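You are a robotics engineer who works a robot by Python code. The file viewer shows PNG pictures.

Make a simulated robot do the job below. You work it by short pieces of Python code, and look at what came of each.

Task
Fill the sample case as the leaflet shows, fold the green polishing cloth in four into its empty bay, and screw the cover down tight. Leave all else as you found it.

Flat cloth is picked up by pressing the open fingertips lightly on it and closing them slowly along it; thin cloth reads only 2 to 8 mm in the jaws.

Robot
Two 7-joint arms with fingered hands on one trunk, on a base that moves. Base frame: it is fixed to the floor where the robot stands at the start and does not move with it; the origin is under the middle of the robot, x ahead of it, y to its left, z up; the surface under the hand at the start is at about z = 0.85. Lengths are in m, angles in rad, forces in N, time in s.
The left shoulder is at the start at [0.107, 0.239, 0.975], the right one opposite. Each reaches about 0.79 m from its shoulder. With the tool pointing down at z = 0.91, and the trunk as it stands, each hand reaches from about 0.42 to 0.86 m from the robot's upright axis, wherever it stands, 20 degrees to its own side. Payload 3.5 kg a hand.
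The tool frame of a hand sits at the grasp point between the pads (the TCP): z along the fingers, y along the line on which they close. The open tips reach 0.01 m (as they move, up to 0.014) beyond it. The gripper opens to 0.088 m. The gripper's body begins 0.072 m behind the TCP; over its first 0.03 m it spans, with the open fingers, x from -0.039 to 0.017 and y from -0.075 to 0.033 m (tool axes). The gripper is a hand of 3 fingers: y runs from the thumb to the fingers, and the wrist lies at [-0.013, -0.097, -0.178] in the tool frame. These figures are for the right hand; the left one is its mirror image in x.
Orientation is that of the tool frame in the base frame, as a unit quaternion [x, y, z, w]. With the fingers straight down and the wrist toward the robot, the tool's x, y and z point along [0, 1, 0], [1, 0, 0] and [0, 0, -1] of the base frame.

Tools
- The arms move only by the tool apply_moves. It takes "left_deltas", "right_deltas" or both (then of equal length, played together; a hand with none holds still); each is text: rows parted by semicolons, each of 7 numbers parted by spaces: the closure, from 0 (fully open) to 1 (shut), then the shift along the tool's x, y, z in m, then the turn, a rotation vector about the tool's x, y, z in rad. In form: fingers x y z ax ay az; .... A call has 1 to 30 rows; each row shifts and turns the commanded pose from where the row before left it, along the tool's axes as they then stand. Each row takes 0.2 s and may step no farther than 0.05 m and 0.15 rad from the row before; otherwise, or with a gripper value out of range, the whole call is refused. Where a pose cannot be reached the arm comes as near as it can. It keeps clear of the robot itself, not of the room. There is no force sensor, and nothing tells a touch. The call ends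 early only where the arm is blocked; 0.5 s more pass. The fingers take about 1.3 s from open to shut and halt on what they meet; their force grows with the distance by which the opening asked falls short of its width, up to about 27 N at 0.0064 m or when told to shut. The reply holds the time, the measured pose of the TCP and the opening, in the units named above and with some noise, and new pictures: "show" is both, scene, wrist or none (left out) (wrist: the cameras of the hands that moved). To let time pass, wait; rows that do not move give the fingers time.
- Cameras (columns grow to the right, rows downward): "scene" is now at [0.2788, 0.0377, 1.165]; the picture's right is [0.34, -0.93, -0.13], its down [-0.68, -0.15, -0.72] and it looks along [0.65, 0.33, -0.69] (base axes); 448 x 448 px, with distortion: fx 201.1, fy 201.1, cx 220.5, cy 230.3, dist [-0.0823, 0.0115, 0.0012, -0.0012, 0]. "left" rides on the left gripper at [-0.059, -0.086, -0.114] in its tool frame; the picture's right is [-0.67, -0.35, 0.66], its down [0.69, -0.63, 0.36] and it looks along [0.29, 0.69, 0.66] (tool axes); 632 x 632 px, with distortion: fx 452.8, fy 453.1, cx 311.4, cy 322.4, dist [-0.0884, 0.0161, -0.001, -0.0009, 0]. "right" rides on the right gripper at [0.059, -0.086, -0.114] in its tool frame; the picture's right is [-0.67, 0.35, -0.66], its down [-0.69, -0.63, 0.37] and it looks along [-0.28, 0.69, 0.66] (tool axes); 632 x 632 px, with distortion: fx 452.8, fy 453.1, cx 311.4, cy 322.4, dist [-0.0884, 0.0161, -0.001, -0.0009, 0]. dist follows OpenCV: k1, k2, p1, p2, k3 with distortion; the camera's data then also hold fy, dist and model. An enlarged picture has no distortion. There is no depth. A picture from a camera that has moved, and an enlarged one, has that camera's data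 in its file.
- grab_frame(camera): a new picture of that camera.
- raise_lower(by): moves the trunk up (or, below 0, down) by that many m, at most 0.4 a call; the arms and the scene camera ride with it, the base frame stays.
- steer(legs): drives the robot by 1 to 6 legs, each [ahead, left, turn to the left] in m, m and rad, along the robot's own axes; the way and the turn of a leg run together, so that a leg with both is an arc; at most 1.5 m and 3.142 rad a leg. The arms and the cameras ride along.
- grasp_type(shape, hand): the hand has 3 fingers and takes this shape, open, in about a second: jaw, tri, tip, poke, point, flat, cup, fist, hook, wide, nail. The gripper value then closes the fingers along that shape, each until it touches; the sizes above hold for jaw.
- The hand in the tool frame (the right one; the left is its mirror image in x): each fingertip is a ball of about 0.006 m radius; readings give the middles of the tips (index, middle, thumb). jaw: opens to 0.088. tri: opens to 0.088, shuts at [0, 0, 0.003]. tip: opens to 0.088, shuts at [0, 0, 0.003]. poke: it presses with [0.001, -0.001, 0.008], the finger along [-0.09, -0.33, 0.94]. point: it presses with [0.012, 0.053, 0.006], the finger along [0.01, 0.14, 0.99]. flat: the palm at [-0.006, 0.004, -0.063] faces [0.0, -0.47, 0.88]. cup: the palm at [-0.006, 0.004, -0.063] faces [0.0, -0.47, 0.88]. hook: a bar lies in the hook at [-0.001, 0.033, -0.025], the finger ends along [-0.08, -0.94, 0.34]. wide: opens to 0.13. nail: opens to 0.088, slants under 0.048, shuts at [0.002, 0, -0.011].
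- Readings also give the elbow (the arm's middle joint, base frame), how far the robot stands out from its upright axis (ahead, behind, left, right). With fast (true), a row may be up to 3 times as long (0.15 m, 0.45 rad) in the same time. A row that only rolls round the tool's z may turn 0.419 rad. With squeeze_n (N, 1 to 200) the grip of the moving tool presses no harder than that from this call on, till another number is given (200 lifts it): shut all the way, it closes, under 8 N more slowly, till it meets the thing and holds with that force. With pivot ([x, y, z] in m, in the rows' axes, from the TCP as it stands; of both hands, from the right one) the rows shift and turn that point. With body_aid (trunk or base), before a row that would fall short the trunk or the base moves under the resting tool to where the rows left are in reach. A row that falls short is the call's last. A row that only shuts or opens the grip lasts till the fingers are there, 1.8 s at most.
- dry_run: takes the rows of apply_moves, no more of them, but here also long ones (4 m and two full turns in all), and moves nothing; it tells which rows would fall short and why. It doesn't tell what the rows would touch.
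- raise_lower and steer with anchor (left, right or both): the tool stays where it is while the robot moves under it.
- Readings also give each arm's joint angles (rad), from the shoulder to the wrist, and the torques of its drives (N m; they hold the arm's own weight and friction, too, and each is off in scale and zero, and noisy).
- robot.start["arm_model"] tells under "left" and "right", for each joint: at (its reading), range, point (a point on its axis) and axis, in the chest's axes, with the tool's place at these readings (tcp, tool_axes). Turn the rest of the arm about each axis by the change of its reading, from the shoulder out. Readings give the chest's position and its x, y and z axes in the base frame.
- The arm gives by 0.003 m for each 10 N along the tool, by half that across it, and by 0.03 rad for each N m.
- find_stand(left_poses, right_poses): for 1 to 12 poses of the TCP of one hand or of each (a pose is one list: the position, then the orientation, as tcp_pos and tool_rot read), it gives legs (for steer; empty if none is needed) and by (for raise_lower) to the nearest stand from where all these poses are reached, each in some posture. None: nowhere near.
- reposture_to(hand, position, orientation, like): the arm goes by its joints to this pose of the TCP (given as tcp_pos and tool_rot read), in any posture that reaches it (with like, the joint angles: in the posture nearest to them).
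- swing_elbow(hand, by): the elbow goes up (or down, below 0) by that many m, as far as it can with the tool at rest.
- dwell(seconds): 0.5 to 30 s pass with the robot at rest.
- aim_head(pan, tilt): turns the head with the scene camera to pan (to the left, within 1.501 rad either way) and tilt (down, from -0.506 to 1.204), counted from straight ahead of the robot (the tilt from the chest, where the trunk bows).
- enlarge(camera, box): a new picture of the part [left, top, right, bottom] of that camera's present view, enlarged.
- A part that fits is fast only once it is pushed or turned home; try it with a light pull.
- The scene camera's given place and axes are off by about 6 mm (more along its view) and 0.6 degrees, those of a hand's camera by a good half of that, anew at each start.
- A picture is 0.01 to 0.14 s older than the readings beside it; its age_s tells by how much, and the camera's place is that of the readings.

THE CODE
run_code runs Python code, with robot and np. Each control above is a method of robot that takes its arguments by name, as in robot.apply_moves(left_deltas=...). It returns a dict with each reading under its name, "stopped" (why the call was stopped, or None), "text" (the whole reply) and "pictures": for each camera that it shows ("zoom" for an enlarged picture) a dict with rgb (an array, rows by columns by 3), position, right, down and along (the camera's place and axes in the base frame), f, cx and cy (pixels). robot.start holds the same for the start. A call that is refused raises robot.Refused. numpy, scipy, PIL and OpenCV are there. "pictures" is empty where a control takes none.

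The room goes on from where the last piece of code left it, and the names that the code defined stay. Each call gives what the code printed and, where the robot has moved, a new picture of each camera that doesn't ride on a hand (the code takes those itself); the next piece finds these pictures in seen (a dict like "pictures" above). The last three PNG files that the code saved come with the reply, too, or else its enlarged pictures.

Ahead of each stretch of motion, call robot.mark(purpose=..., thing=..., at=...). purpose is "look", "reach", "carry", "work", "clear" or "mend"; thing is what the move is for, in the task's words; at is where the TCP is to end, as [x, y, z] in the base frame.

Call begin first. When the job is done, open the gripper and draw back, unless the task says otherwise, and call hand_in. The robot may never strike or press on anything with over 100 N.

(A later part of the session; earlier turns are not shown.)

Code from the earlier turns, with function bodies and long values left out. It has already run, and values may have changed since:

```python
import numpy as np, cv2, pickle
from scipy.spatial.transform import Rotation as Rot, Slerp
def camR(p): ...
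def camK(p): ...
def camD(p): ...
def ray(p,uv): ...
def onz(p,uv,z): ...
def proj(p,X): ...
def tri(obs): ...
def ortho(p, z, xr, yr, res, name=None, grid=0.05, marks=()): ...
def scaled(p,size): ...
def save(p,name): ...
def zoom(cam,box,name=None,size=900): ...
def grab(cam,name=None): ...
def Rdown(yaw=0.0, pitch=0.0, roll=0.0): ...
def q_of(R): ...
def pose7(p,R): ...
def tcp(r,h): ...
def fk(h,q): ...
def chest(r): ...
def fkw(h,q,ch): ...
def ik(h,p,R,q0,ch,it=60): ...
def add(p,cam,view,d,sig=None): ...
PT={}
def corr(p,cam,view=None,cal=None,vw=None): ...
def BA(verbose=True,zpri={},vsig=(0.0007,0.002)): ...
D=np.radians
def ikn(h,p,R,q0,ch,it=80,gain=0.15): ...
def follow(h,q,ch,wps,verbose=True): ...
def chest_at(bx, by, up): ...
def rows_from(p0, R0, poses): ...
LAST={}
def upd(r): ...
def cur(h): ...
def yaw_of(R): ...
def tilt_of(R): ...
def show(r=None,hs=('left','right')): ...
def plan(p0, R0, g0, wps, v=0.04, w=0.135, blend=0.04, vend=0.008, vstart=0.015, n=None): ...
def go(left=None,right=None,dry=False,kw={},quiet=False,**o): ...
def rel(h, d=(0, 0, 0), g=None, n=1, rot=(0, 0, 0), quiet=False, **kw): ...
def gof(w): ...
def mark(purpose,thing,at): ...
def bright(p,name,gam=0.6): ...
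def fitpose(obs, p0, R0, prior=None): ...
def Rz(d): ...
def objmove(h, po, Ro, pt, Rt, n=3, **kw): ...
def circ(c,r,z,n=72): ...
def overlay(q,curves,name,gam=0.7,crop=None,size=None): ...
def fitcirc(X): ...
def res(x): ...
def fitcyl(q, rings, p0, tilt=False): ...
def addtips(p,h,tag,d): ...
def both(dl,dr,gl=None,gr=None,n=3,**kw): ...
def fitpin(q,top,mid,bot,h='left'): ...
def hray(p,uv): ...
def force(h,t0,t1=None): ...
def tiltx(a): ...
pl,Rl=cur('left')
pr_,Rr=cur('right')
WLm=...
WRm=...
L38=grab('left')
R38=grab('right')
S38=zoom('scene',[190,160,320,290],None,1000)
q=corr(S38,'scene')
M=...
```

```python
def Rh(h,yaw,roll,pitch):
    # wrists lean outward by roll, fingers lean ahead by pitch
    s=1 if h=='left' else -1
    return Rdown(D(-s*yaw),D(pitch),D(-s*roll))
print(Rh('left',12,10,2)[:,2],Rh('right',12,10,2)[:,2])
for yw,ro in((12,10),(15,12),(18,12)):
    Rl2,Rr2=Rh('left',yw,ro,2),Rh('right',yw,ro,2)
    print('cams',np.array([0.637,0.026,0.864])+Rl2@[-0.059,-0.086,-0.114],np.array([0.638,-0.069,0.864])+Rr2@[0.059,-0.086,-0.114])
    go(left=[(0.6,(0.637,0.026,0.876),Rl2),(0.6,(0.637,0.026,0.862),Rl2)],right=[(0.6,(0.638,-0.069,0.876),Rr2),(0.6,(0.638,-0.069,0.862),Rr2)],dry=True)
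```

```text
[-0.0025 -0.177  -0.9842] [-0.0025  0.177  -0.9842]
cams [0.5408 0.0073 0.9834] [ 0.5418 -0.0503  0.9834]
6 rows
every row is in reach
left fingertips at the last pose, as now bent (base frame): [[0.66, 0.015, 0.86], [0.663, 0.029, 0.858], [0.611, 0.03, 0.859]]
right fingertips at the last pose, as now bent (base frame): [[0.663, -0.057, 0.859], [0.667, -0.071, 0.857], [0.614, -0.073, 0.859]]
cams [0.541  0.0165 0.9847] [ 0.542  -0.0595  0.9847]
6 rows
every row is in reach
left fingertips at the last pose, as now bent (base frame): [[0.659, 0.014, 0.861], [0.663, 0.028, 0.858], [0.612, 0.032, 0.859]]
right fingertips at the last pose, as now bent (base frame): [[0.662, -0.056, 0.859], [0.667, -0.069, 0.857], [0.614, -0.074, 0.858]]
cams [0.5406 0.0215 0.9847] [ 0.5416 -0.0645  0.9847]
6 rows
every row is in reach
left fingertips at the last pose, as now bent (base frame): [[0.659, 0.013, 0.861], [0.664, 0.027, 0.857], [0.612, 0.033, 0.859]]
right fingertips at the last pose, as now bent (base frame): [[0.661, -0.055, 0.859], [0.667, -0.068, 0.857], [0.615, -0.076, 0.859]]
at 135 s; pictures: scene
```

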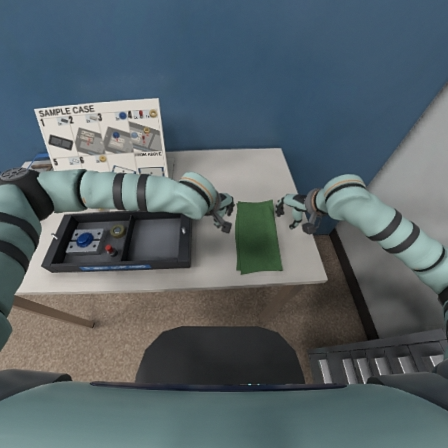

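```python
Rl2,Rr2=Rh('left',13,10.5,2.5),Rh('right',13,10.5,2.5)
go(left=[(0.58,(0.637,0.03,0.905),Rl2),(0.58,(0.637,0.026,0.876),Rl2)],right=[(0.58,(0.638,-0.072,0.905),Rr2),(0.58,(0.638,-0.069,0.876),Rr2)],v=0.03)
T0={h:np.array(LAST[h+'_joint torques']) for h in('left','right')}
pl,_=cur('left');pr_,_=cur('right')
both(np.array([0.637,0.026,0.8625])-pl,np.array([0.638,-0.069,0.8635])-pr_,n=3)
for h in T0:print(h,force(h,T0[h]),LAST[h+'_fingertips'])
L39=zoom('left',[220,280,460,520],None,900);bright(L39,'a.png');R39=zoom('right',[170,280,410,520],None,900);bright(R39,'b.png')
S39=zoom('scene',[190,160,320,290],None,1000);bright(S39,'c.png',0.75)
```

```text
left [0.6358 0.025  0.8774] yaw -12.91 lean [  0.1  -10.41] open 0.0374 q [1.241, 0.445, -1.403, 1.709, 0.887, -1.349, 1.944] elb [0.5021, 0.372, 1.0977]
right [ 0.6394 -0.066   0.8751] yaw 13.07 lean [ 0.07 10.56] open 0.0361 q [0.482, 0.778, -0.579, 1.998, 0.97, -1.337, 1.103] elb [0.3428, -0.3311, 1.0019]
t 137.1 stopped None base [0.1646, 0.0938, -0.002] chest [0.165, 0.0935, 1.1991]
left [0.6359 0.0268 0.8622] yaw -12.91 lean [  0.1  -10.41] open 0.0373 q [1.216, 0.436, -1.414, 1.681, 0.85, -1.318, 1.932] elb [0.498, 0.3712, 1.0921]
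right [ 0.6374 -0.0705  0.8638] yaw 13.07 lean [ 0.07 10.56] open 0.0362 q [0.461, 0.777, -0.583, 1.977, 0.948, -1.295, 1.073] elb [0.3384, -0.3373, 0.9995]
t 138.2 stopped None base [0.1646, 0.0938, -0.002] chest [0.1664, 0.0928, 1.2005]
left [ 0.2936 -0.2508  1.3857] [[-0.005, 0.0243, 0.0032], [0.0102, 0.0242, 0.0025], [-0.0004, -0.0251, 0.0016]]
right [-1.033  -0.2461  1.5264] [[0.0044, 0.0238, 0.0038], [-0.0091, 0.025, 0.0033], [0.0002, -0.0252, 0.0023]]
at 138 s; pictures: scene, a.png, b.png, c.png
```

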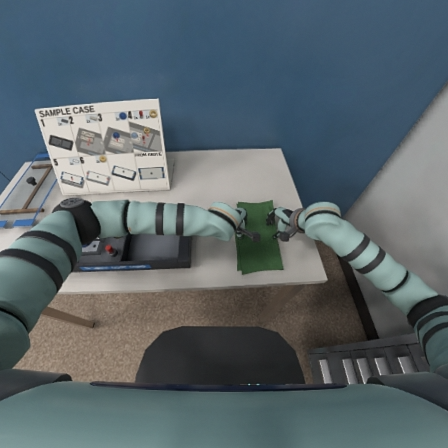

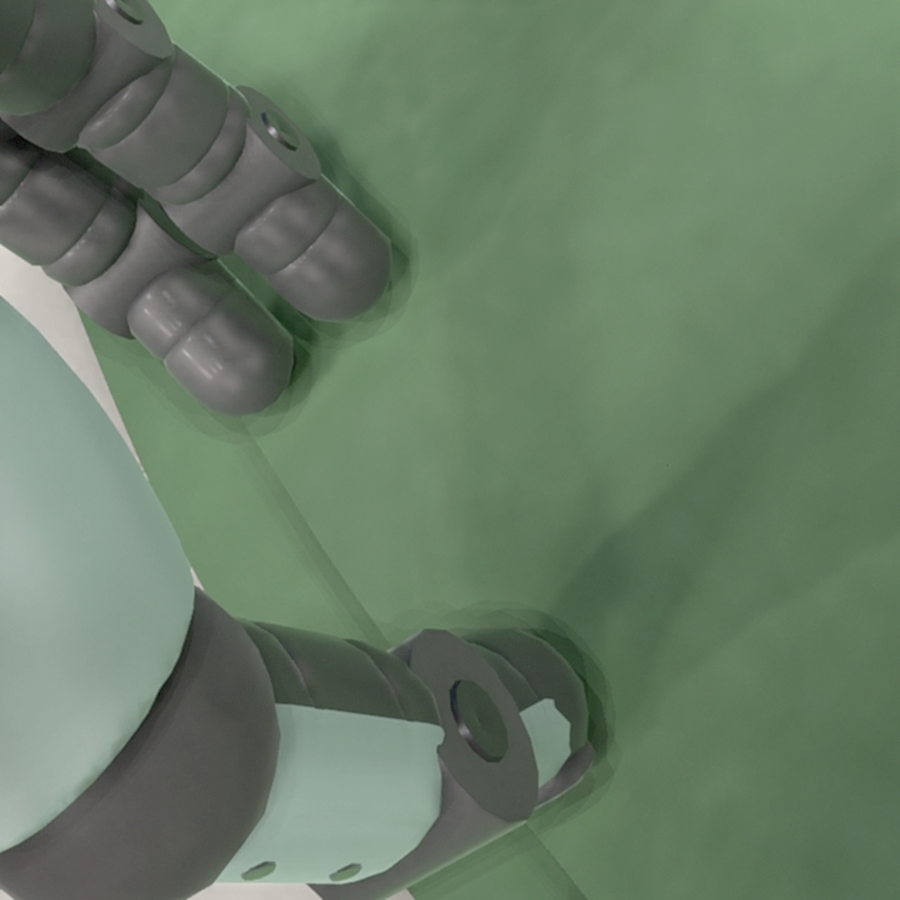

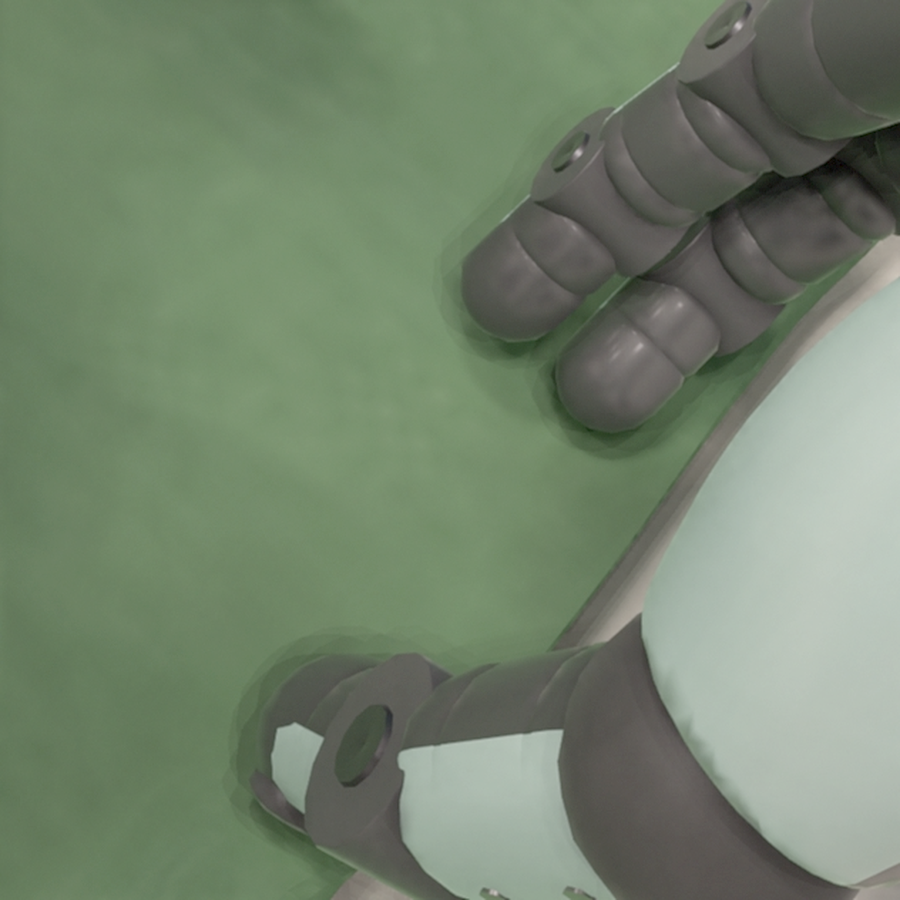

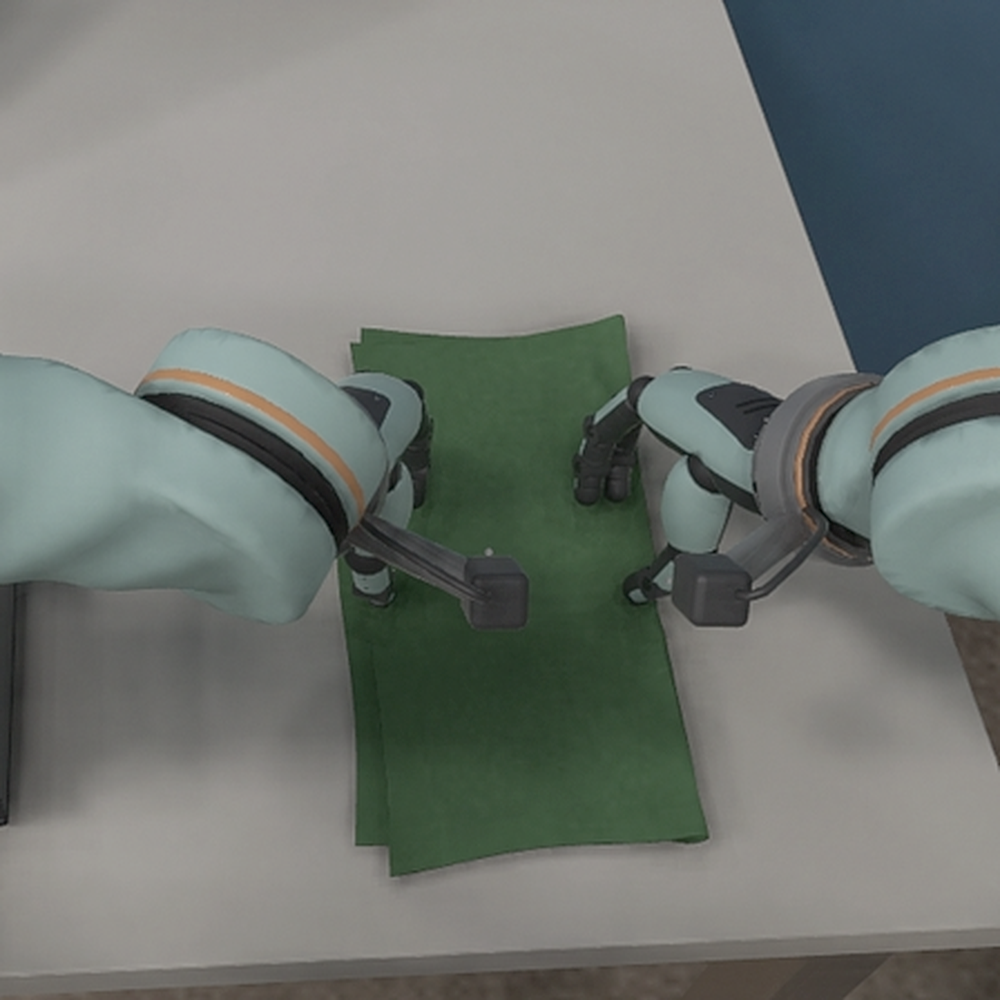

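```python
mark('work','green polishing cloth',cur('left')[0])
both((0,0,-0.0018),(0,0,-0.002),n=1)
for h in T0:print(h,force(h,T0[h]))
both((0,0,0),(0,0,0),1,1,n=10,squeeze_n=15)
for h in T0:print(h,force(h,T0[h]),LAST[h+'_fingertips'])
L40=zoom('left',[180,240,500,560],None,900);bright(L40,'a.png');R40=zoom('right',[130,240,450,560],None,900);bright(R40,'b.png')
S40=zoom('scene',[190,160,320,290],None,1000);bright(S40,'c.png',0.75)
```

```text
left [0.6359 0.0271 0.8619] yaw -12.75 lean [  0.03 -10.48] open 0.036 q [1.216, 0.436, -1.414, 1.677, 0.85, -1.314, 1.929] elb [0.498, 0.3712, 1.0921]
right [ 0.6384 -0.0716  0.8622] yaw 13.05 lean [ 0.21 10.74] open 0.0365 q [0.459, 0.777, -0.583, 1.972, 0.944, -1.288, 1.068] elb [0.3362, -0.3349, 1.0011]
t 138.9 stopped None base [0.1646, 0.0938, -0.002] chest [0.1657, 0.0926, 1.1992]
left [0.0042 0.1271 5.7017]
right [-0.6009  0.1751  2.4339]
left [0.6381 0.025  0.8616] yaw -12.91 lean [  0.1  -10.41] open 0.0107 q [1.215, 0.433, -1.414, 1.672, 0.845, -1.311, 1.927] elb [0.4984, 0.3718, 1.0896]
right [ 0.6382 -0.0705  0.8622] yaw 13.14 lean [ 0.2  10.75] open 0.0082 q [0.461, 0.777, -0.583, 1.972, 0.944, -1.288, 1.068] elb [0.3362, -0.3349, 1.0011]
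t 142.5 stopped None base [0.1646, 0.0938, -0.002] chest [0.1662, 0.0924, 1.1991]
left [ 1.4256 -0.9017  3.5846] [[-0.0058, 0.0089, 0.0034], [0.0093, 0.0107, 0.0008], [-0.0022, -0.004, -0.0011]]
right [-0.401  -0.0533  1.2534] [[0.0032, 0.0101, 0.0024], [-0.0094, 0.0083, 0.0028], [0.001, -0.0028, 0.0003]]
at 143 s; pictures: scene, a.png, b.png, c.png
```

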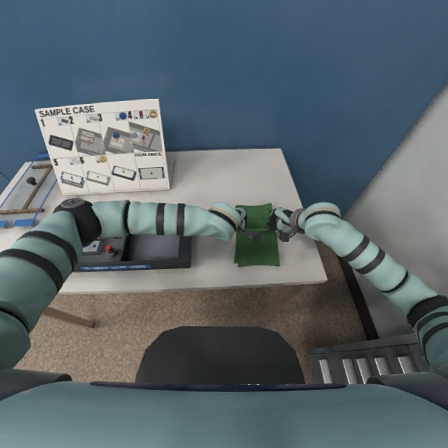

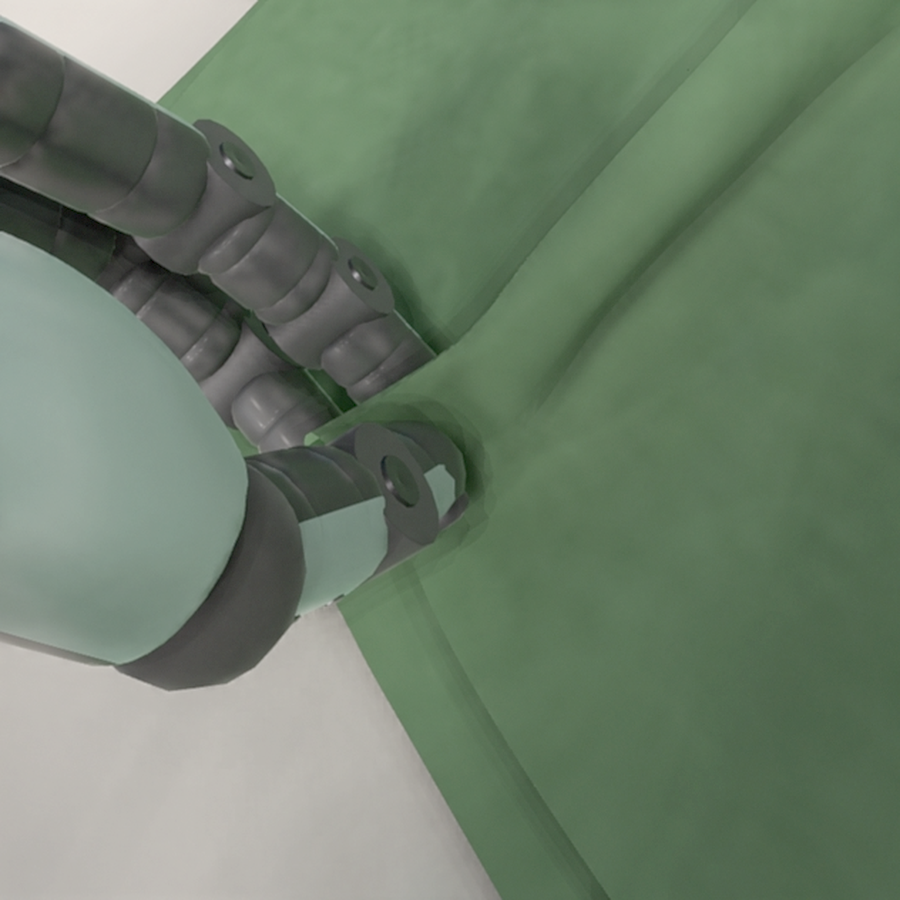

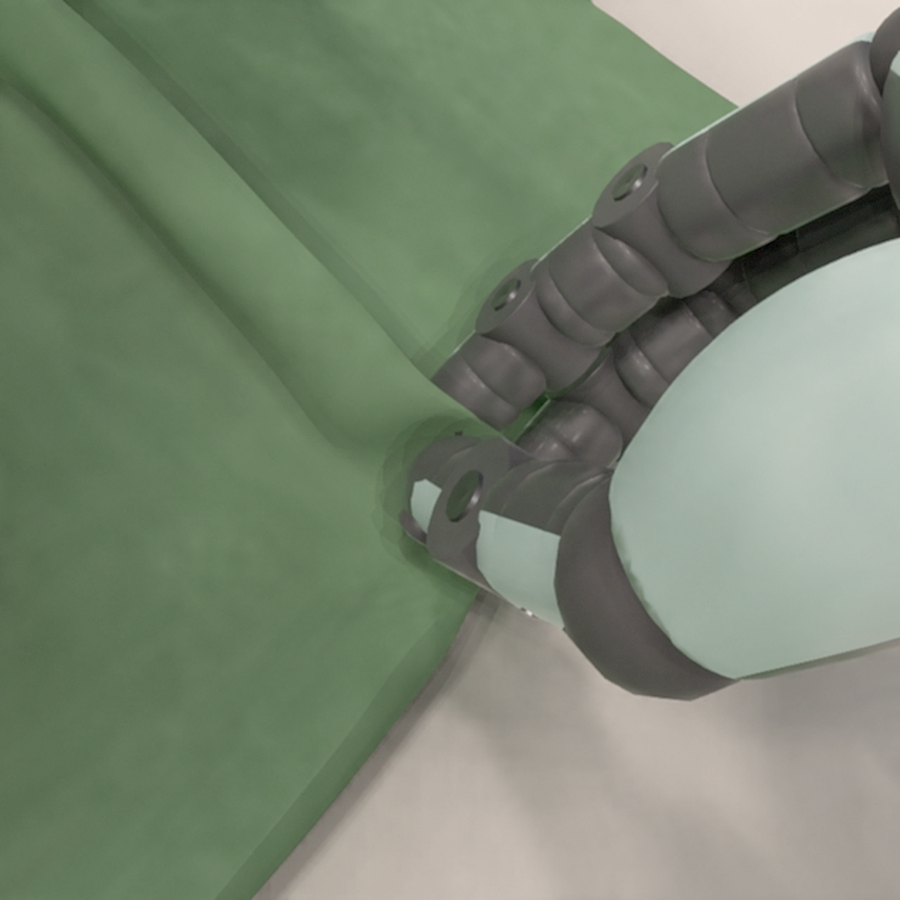

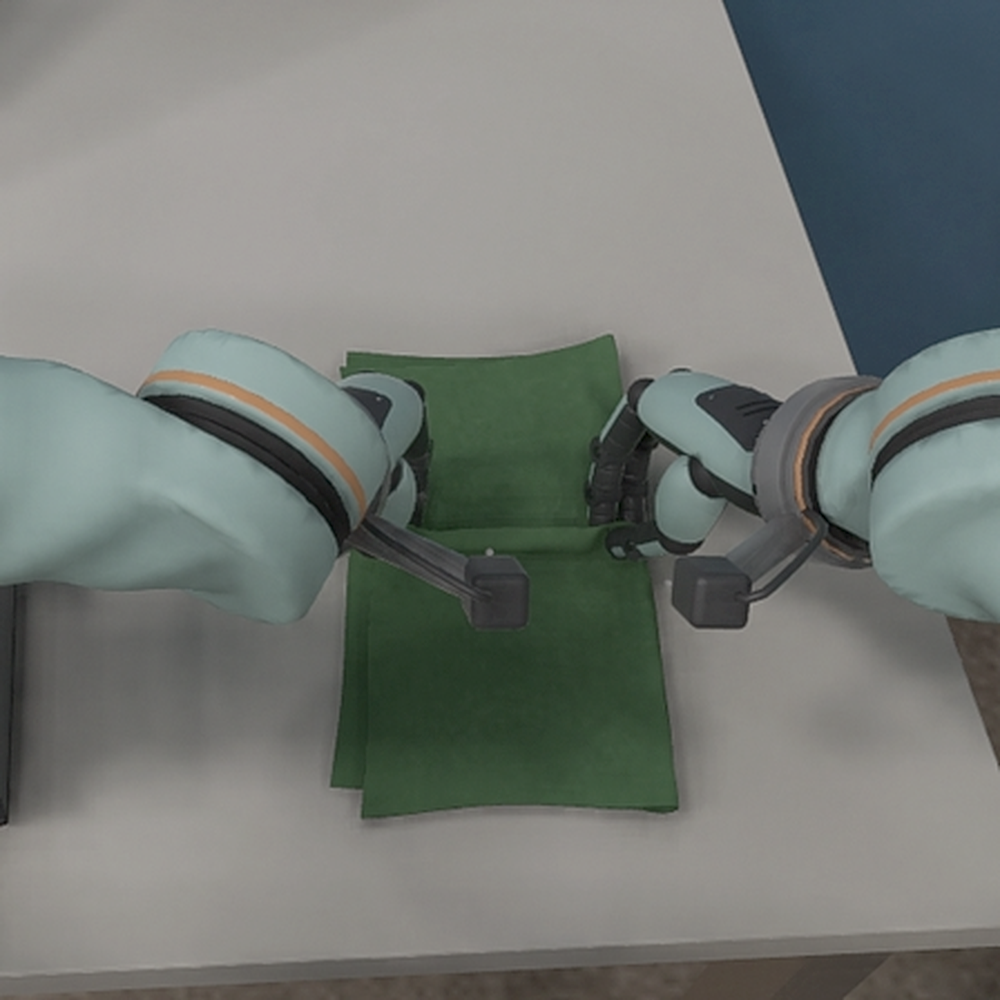

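```python
q=corr(S40,'scene')
for n,(uv,z) in dict(topN=((361,817),.855),botN=((330,787),.853),topF=((341,366),.855),botF=((346,351),.853),crN=((678,809),.858),crF=((611,335),.862),nearM=((530,805),.855),farM=((470,357),.855)).items():print(n,onz(q,uv,z))
pl,Rl=cur('left');pr_,Rr=cur('right')
mark('work','green polishing cloth',pl+[0,0,0.14])
go(left=[(1,pl+[0,0,0.14],Rl)],right=[(1,pr_+[0,0,0.14],Rr)],v=0.015,vstart=0.005,vend=0.008)
L41=grab('left');bright(L41,'a.png');R41=grab('right');bright(R41,'b.png')
S41=zoom('scene',[185,135,345,295],None,1000);bright(S41,'c.png',0.7)
```

```text
topN [0.5138 0.044  0.855 ]
botN [0.5272 0.0554 0.853 ]
topF [0.7398 0.0436 0.855 ]
botF [0.7507 0.0407 0.853 ]
crN [ 0.516  -0.0774  0.858 ]
crF [ 0.7527 -0.0829  0.862 ]
nearM [ 0.5189 -0.0215  0.855 ]
farM [ 0.7452 -0.0172  0.855 ]
left [0.6379 0.0275 1.    ] yaw -12.76 lean [  0.05 -10.32] open 0.008 q [1.449, 0.546, -1.265, 1.861, 1.229, -1.546, 1.974] elb [0.5207, 0.3816, 1.1736]
right [ 0.6376 -0.0692  1.002 ] yaw 13.05 lean [ 0.23 10.58] open 0.0068 q [0.717, 0.934, -0.496, 2.157, 1.349, -1.628, 1.335] elb [0.3884, -0.3572, 1.0691]
t 145.2 stopped None base [0.1646, 0.0938, -0.002] chest [0.1651, 0.0925, 1.2008]
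at 146 s; pictures: scene, a.png, b.png, c.png
```

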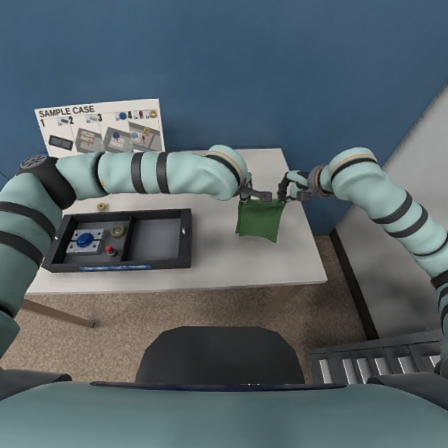

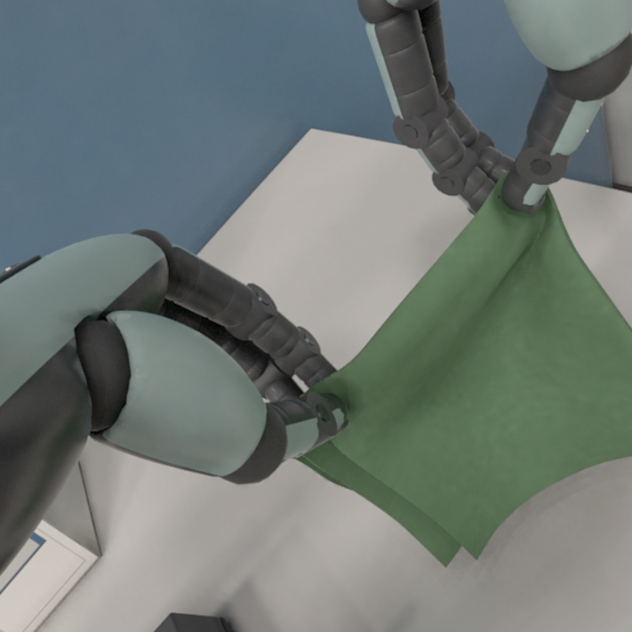

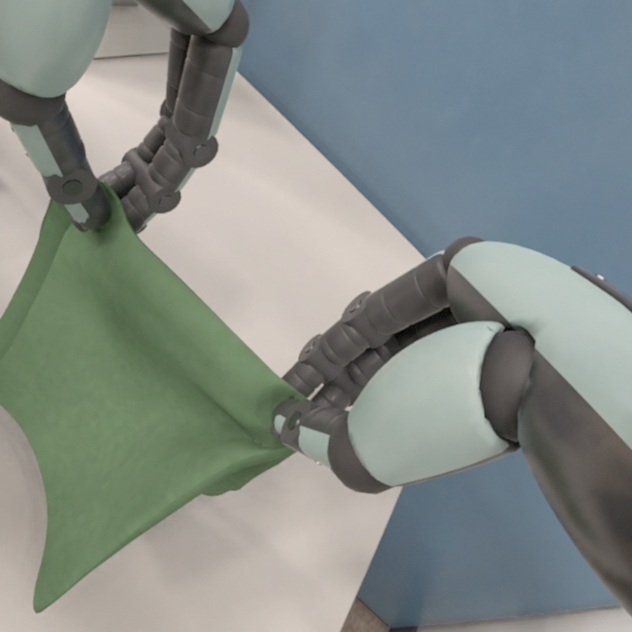

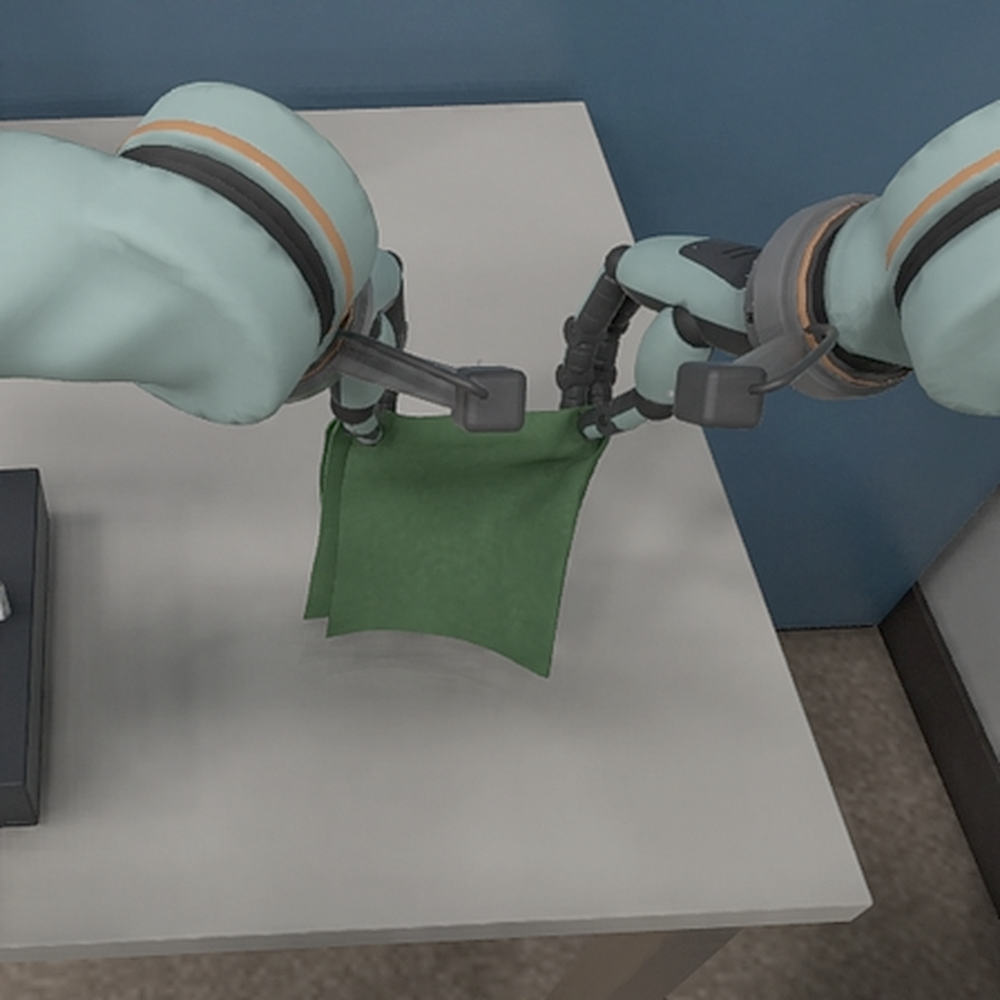

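```python
qs,ql,qr=corr(S41,'scene'),corr(L41,'left'),corr(R41,'right')
print('topN',tri([(qs,(327,637)),(ql,(477,560))]))
print('botN',tri([(qs,(304,618)),(ql,(447,567))]))
print('crN',tri([(qs,(549,677)),(qr,(37,611))]))
for z in(0.875,0.885):print('mid',onz(qs,(440,634),z),onz(ql,(570,476),z),'far',onz(qr,(205,493),z+0.01))
print(cur('left')[0],cur('right')[0])
```

```text
topN (array([0.6058, 0.0375, 0.8732]), [0.0002, 0.0002])
botN (array([0.6109, 0.0494, 0.8831]), [0.0004, 0.0004])
crN (array([ 0.5596, -0.061 ,  0.9124]), [0.0008, 0.0008])
mid [ 0.6067 -0.0201  0.875 ] [ 0.6003 -0.0228  0.875 ] far [ 0.649 -0.08   0.885]
mid [ 0.6005 -0.018   0.885 ] [ 0.5979 -0.0214  0.885 ] far [ 0.6445 -0.0789  0.895 ]
[0.6379 0.0275 1.    ] [ 0.6376 -0.0692  1.002 ]
at 146 s; pictures: none, as the robot has not moved
```

```python
pl,Rl=cur('left');pr_,Rr=cur('right')
mid0=(pl+pr_)/2;offL=pl-mid0;offL[[0,2]]=0
def pair(x,y,z,pitch,yaw=3,g=1):
    Q=Rz(yaw)@Rot.from_rotvec([0,-D(pitch),0]).as_matrix()
    m=np.array([x,y,z]);return (g,m+Rz(yaw)@offL,Q@Rl2),(g,m-Rz(yaw)@offL,Q@Rr2)
def gopair(L,**o):
    P=[pair(*a) for a in L];return go(left=[p[0] for p in P],right=[p[1] for p in P],**o)
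print(pair(0.6,0.3,1,40)[0][2][:,2])
yb=lambda x:0.289+(x-0.6)*0.052
gopair([(0.645,0.02,1.07,15,0),(0.665,yb(0.665),1.07,38),(0.665,yb(0.665),0.99,38),(0.635,yb(0.635),0.965,36),(0.556,yb(0.556),0.895,15)],dry=True)
```

```text
[ 0.641  -0.1539 -0.752 ]
17 rows
every row is in reach
left fingertips at the last pose, as now bent (base frame): [[0.563, 0.328, 0.893], [0.565, 0.341, 0.892], [0.551, 0.333, 0.891]]
right fingertips at the last pose, as now bent (base frame): [[0.567, 0.244, 0.895], [0.57, 0.231, 0.893], [0.556, 0.237, 0.894]]
at 146 s; pictures: scene
```

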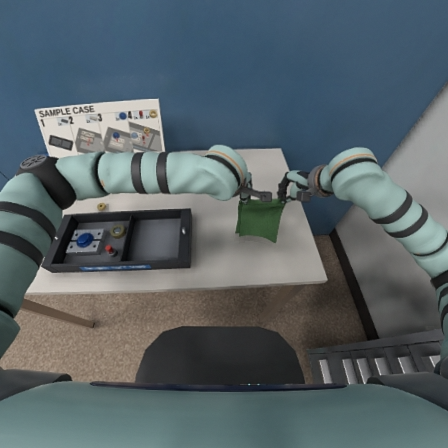

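```python
mark('carry','green polishing cloth',(0.556,0.336,0.895))
gopair([(0.645,0.02,1.07,15,0),(0.662,yb(0.662)-0.01,1.075,38),(0.662,yb(0.662),1.035,38)],v=0.028,w=0.1,vstart=0.008,blend=0.04)
L42=grab('left');bright(L42,'a.png');R42=grab('right');bright(R42,'b.png')
S42=zoom('scene',[85,130,245,290],None,1000);bright(S42,'c.png',0.7)
```

```text
left [0.6606 0.3388 1.0345] yaw -13.99 lean [35.11 -9.46] open 0.0081 q [0.881, 1.546, -1.152, 2.335, -0.003, -0.895, 2.051] elb [0.323, 0.6168, 1.2129]
right [0.6648 0.244  1.0355] yaw 19.85 lean [34.02 12.4 ] open 0.0068 q [1.112, 0.157, -1.093, 1.747, 0.258, -1.611, 1.707] elb [0.4774, -0.1135, 1.0514]
t 150.2 stopped None base [0.1646, 0.0938, -0.002] chest [0.1658, 0.0951, 1.2007]
at 150 s; pictures: scene, a.png, b.png, c.png
```

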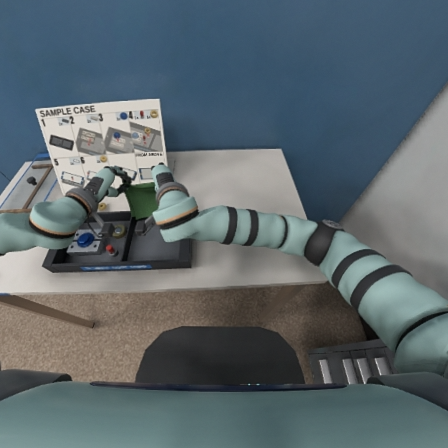

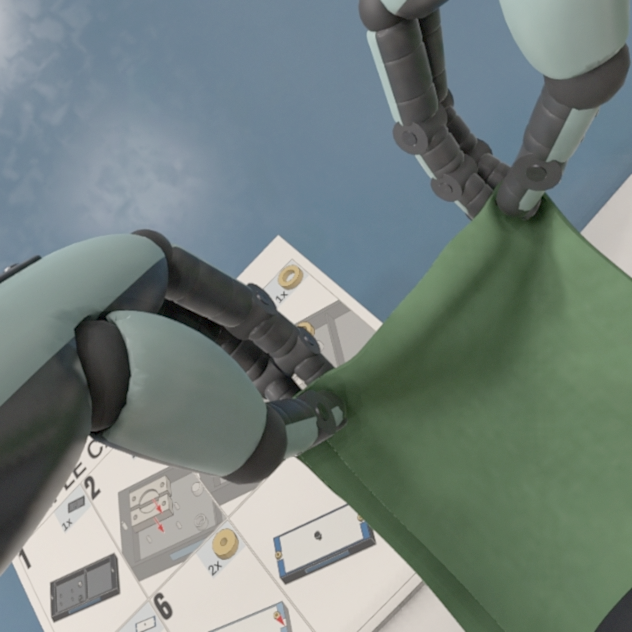

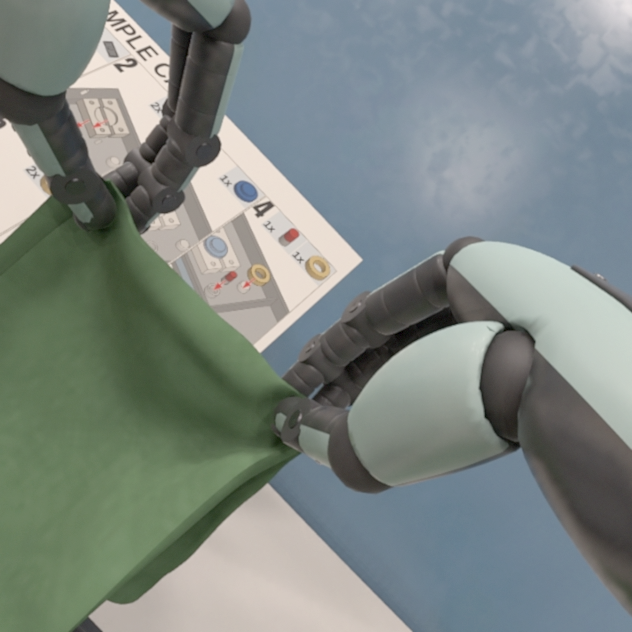

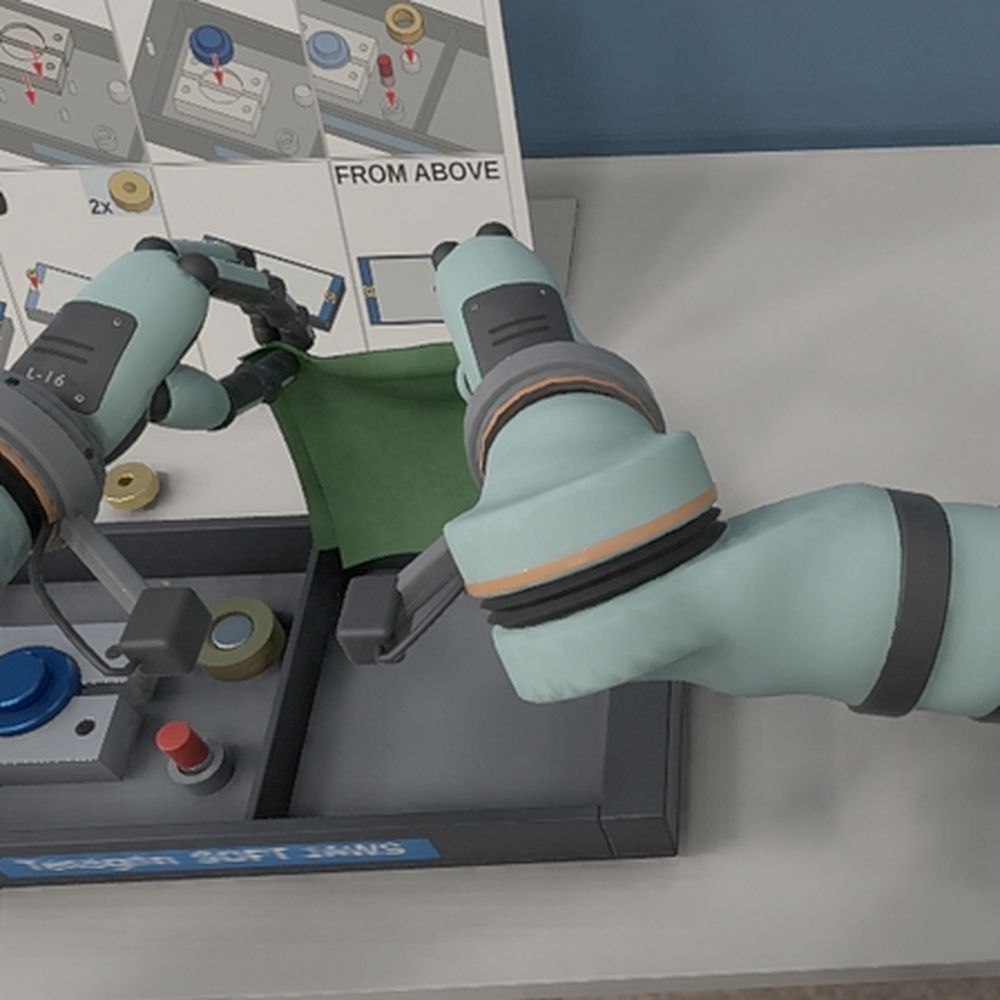

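```python
qs=corr(S42,'scene');pl,_=cur('left');pr_,_=cur('right')
def onsphere(q,uv,c,r):
    d=ray(q,uv);o=q['position'];b=(o-c)@d;disc=b*b-((o-c)@(o-c)-r*r);return o+d*(-b+np.sqrt(max(disc,0)))
print(onsphere(qs,(343,568),pl,0.131),onsphere(qs,(315,550),pl,0.122))
for z in(0.91,0.92):print(onz(qs,(410,553),z),onz(corr(L42,'left'),(612,608),z),onz(corr(R42,'right'),(120,602),z+0.02))
print('divider top',onz(qs,(300,640),0.895),onz(qs,(270,800),0.895),'studR',proj(qs,PT['studR']))
```

```text
[0.6464 0.3569 0.9055] [0.6496 0.3679 0.9165]
[0.6527 0.3224 0.91  ] [0.6501 0.3214 0.91  ] [0.6754 0.2322 0.93  ]
[0.6451 0.3176 0.92  ] [0.6414 0.3211 0.92  ] [0.6642 0.2336 0.94  ]
divider top [0.6091 0.3734 0.895 ] [0.5208 0.3643 0.895 ] studR [632.3863 620.4082]
at 150 s; pictures: none, as the robot has not moved
```

```python
yb=lambda x:0.2845+(x-0.6)*0.052
gopair([(0.687,yb(0.687),1.03,38),(0.688,yb(0.688),0.992,38),(0.648,yb(0.648),0.981,38),(0.605,yb(0.605),0.945,33)],v=0.012,vstart=0.006,vend=0.006,blend=0.01)
L43=grab('left');bright(L43,'a.png');R43=grab('right');bright(R43,'b.png')
S43=zoom('scene',[85,150,225,290],None,1000);bright(S43,'c.png',0.7)
```

```text
left [0.6027 0.3348 0.9442] yaw -12.76 lean [31.27 -9.04] open 0.0081 q [0.667, 1.463, -1.237, 2.374, -0.213, -1.03, 2.157] elb [0.3138, 0.6191, 1.1666]
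right [0.6075 0.2358 0.9431] yaw 18.75 lean [30.16 12.28] open 0.0068 q [0.904, 0.145, -1.229, 1.796, 0.122, -1.63, 1.792] elb [0.4371, -0.1266, 0.9954]
t 153.6 stopped None base [0.1646, 0.0938, -0.002] chest [0.1651, 0.096, 1.1993]
at 154 s; pictures: scene, a.png, b.png, c.png
```

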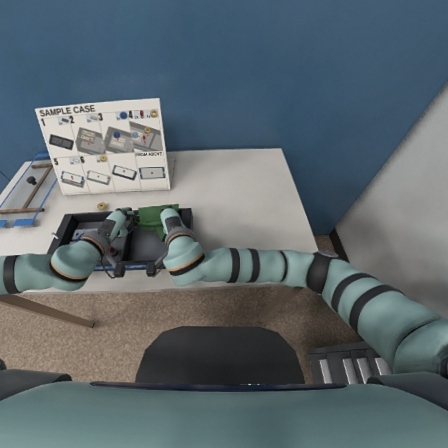

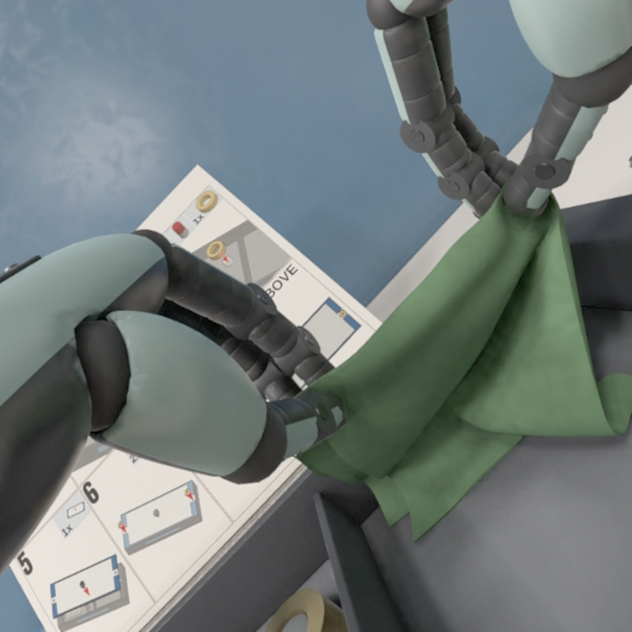

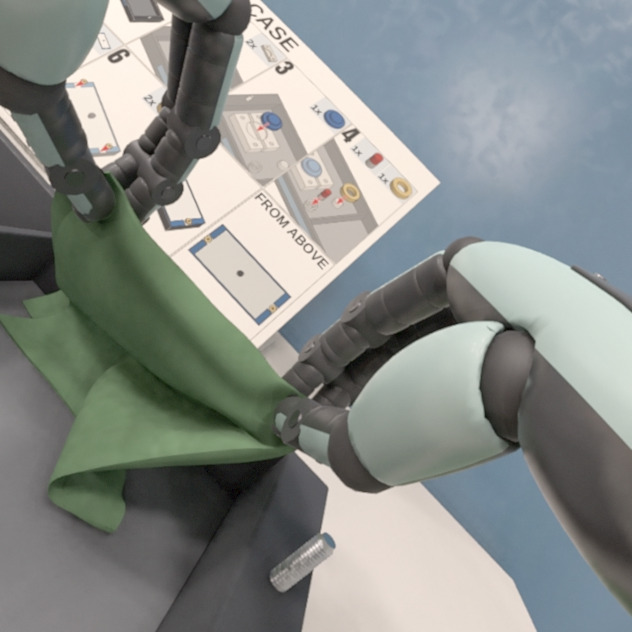

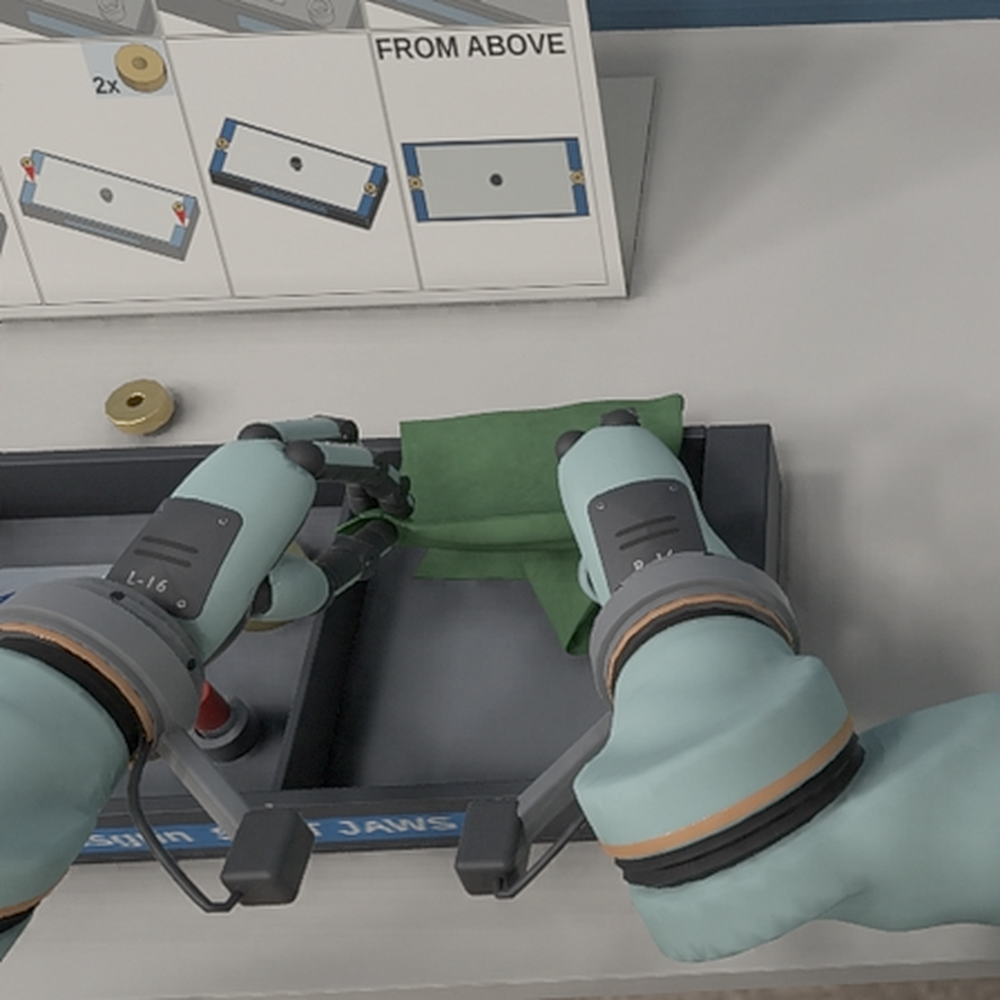

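```python
mark('mend','green polishing cloth',(0.757,0.34,0.995))
gopair([(0.63,yb(0.63),1.0,36),(0.68,yb(0.68),1.045,38),(0.757,yb(0.757)-0.003,1.04,38),(0.757,yb(0.757)-0.003,0.997,38)],v=0.018,vstart=0.008,vend=0.006,blend=0.02)
L44=grab('left');bright(L44,'a.png');R44=grab('right');bright(R44,'b.png')
S44=zoom('scene',[95,130,225,260],None,1000);bright(S44,'c.png',0.7)
```

```text
left [0.7547 0.3381 0.9961] yaw -13.70 lean [35.21 -8.87] open 0.0081 q [0.941, 1.285, -1.161, 1.941, -0.038, -0.723, 1.922] elb [0.3799, 0.585, 1.161]
right [0.762  0.2426 0.9962] yaw 19.86 lean [34.04 12.66] open 0.0068 q [1.213, 0.168, -1.138, 1.349, 0.143, -1.176, 1.686] elb [0.4909, -0.1071, 1.0791]
t 157.2 stopped None base [0.1646, 0.0938, -0.002] chest [0.1663, 0.096, 1.1999]
at 158 s; pictures: scene, a.png, b.png, c.png
```

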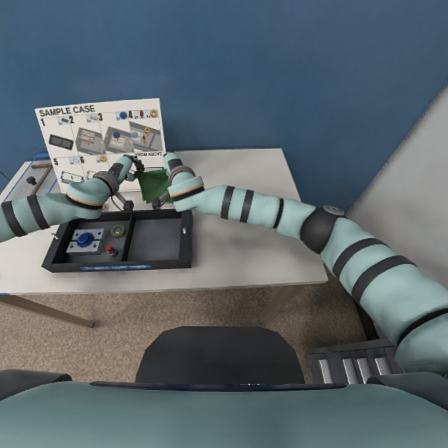

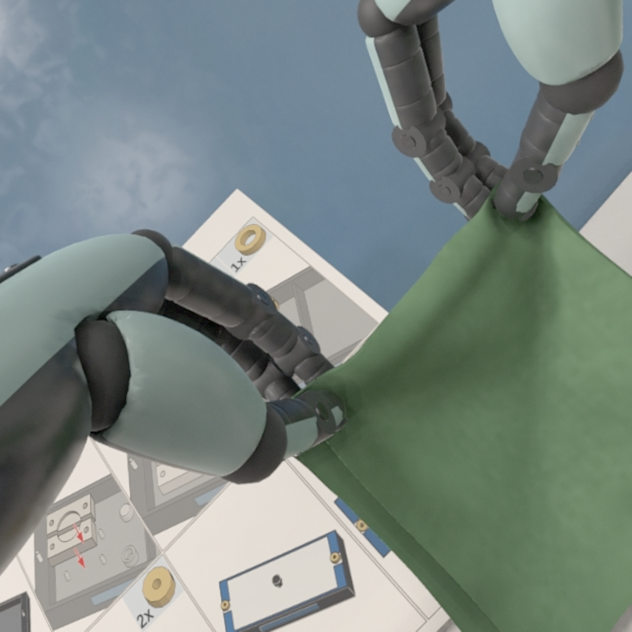

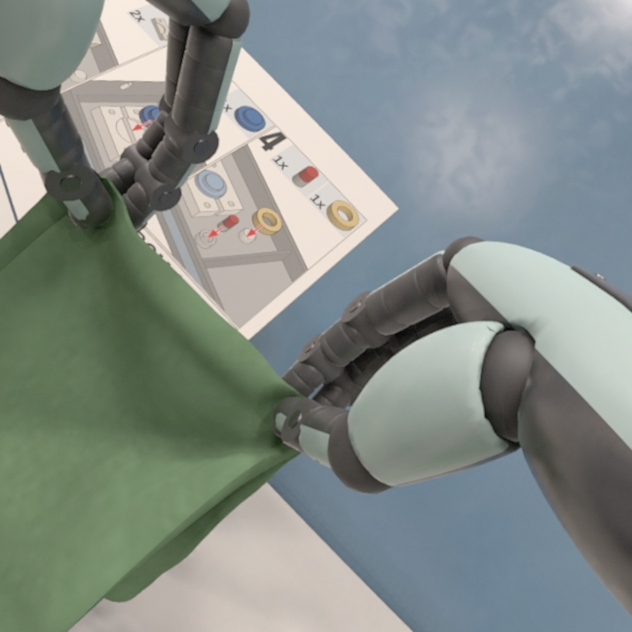

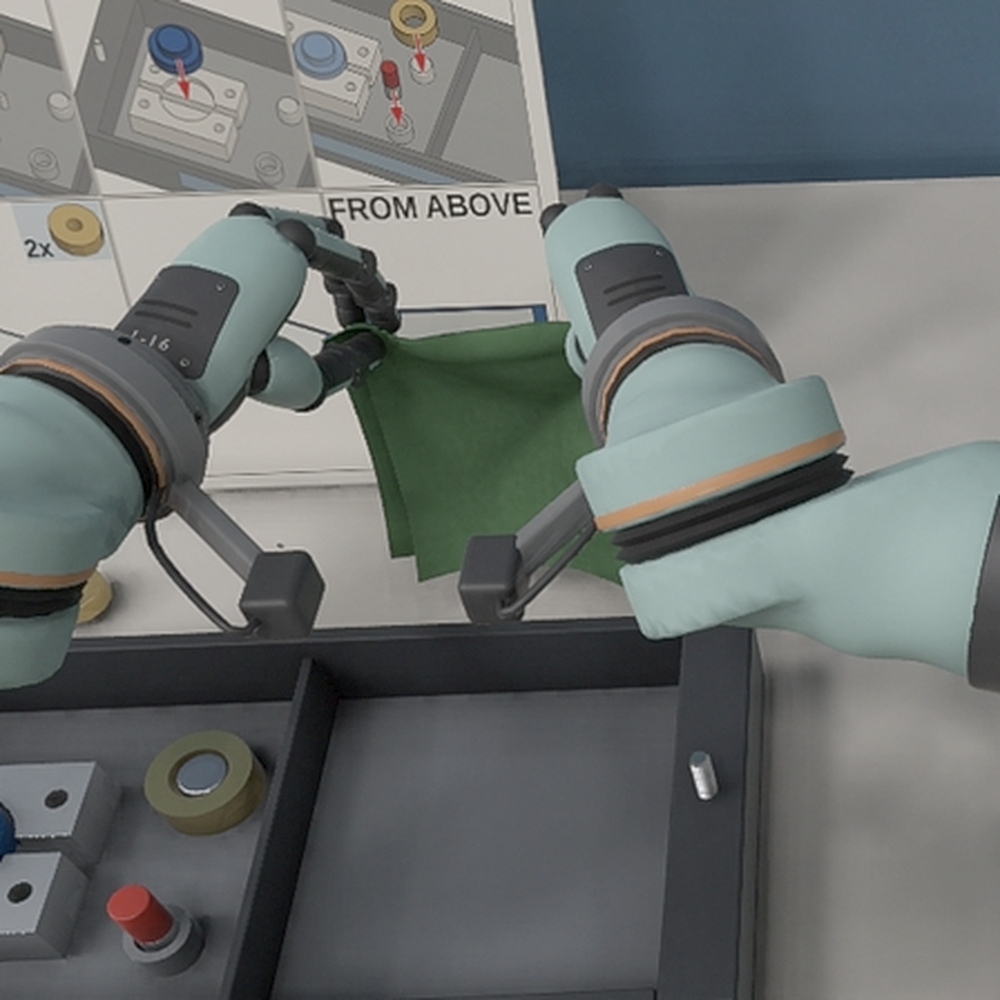

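```python
mark('carry','green polishing cloth',(0.553,0.33,0.895))
gopair([(0.70,yb(0.70),0.975,38),(0.64,yb(0.64),0.945,34),(0.60,yb(0.60),0.925,27)],v=0.013,vstart=0.006,vend=0.008,blend=0.02)
L45=grab('left');bright(L45,'a.png');R45=grab('right');bright(R45,'b.png')
S45=zoom('scene',[85,150,225,290],None,1000);bright(S45,'c.png',0.7)
```

```text
left [0.5957 0.3331 0.9246] yaw -11.93 lean [26.14 -9.1 ] open 0.0081 q [0.639, 1.442, -1.201, 2.353, -0.089, -0.969, 2.059] elb [0.3148, 0.6176, 1.1612]
right [0.6016 0.2335 0.9271] yaw 18.08 lean [24.77 12.2 ] open 0.007 q [0.852, 0.129, -1.176, 1.785, 0.194, -1.611, 1.728] elb [0.4256, -0.1256, 0.9878]
t 161.3 stopped None base [0.1646, 0.0938, -0.002] chest [0.1656, 0.095, 1.2015]
at 161 s; pictures: scene, a.png, b.png, c.png
```

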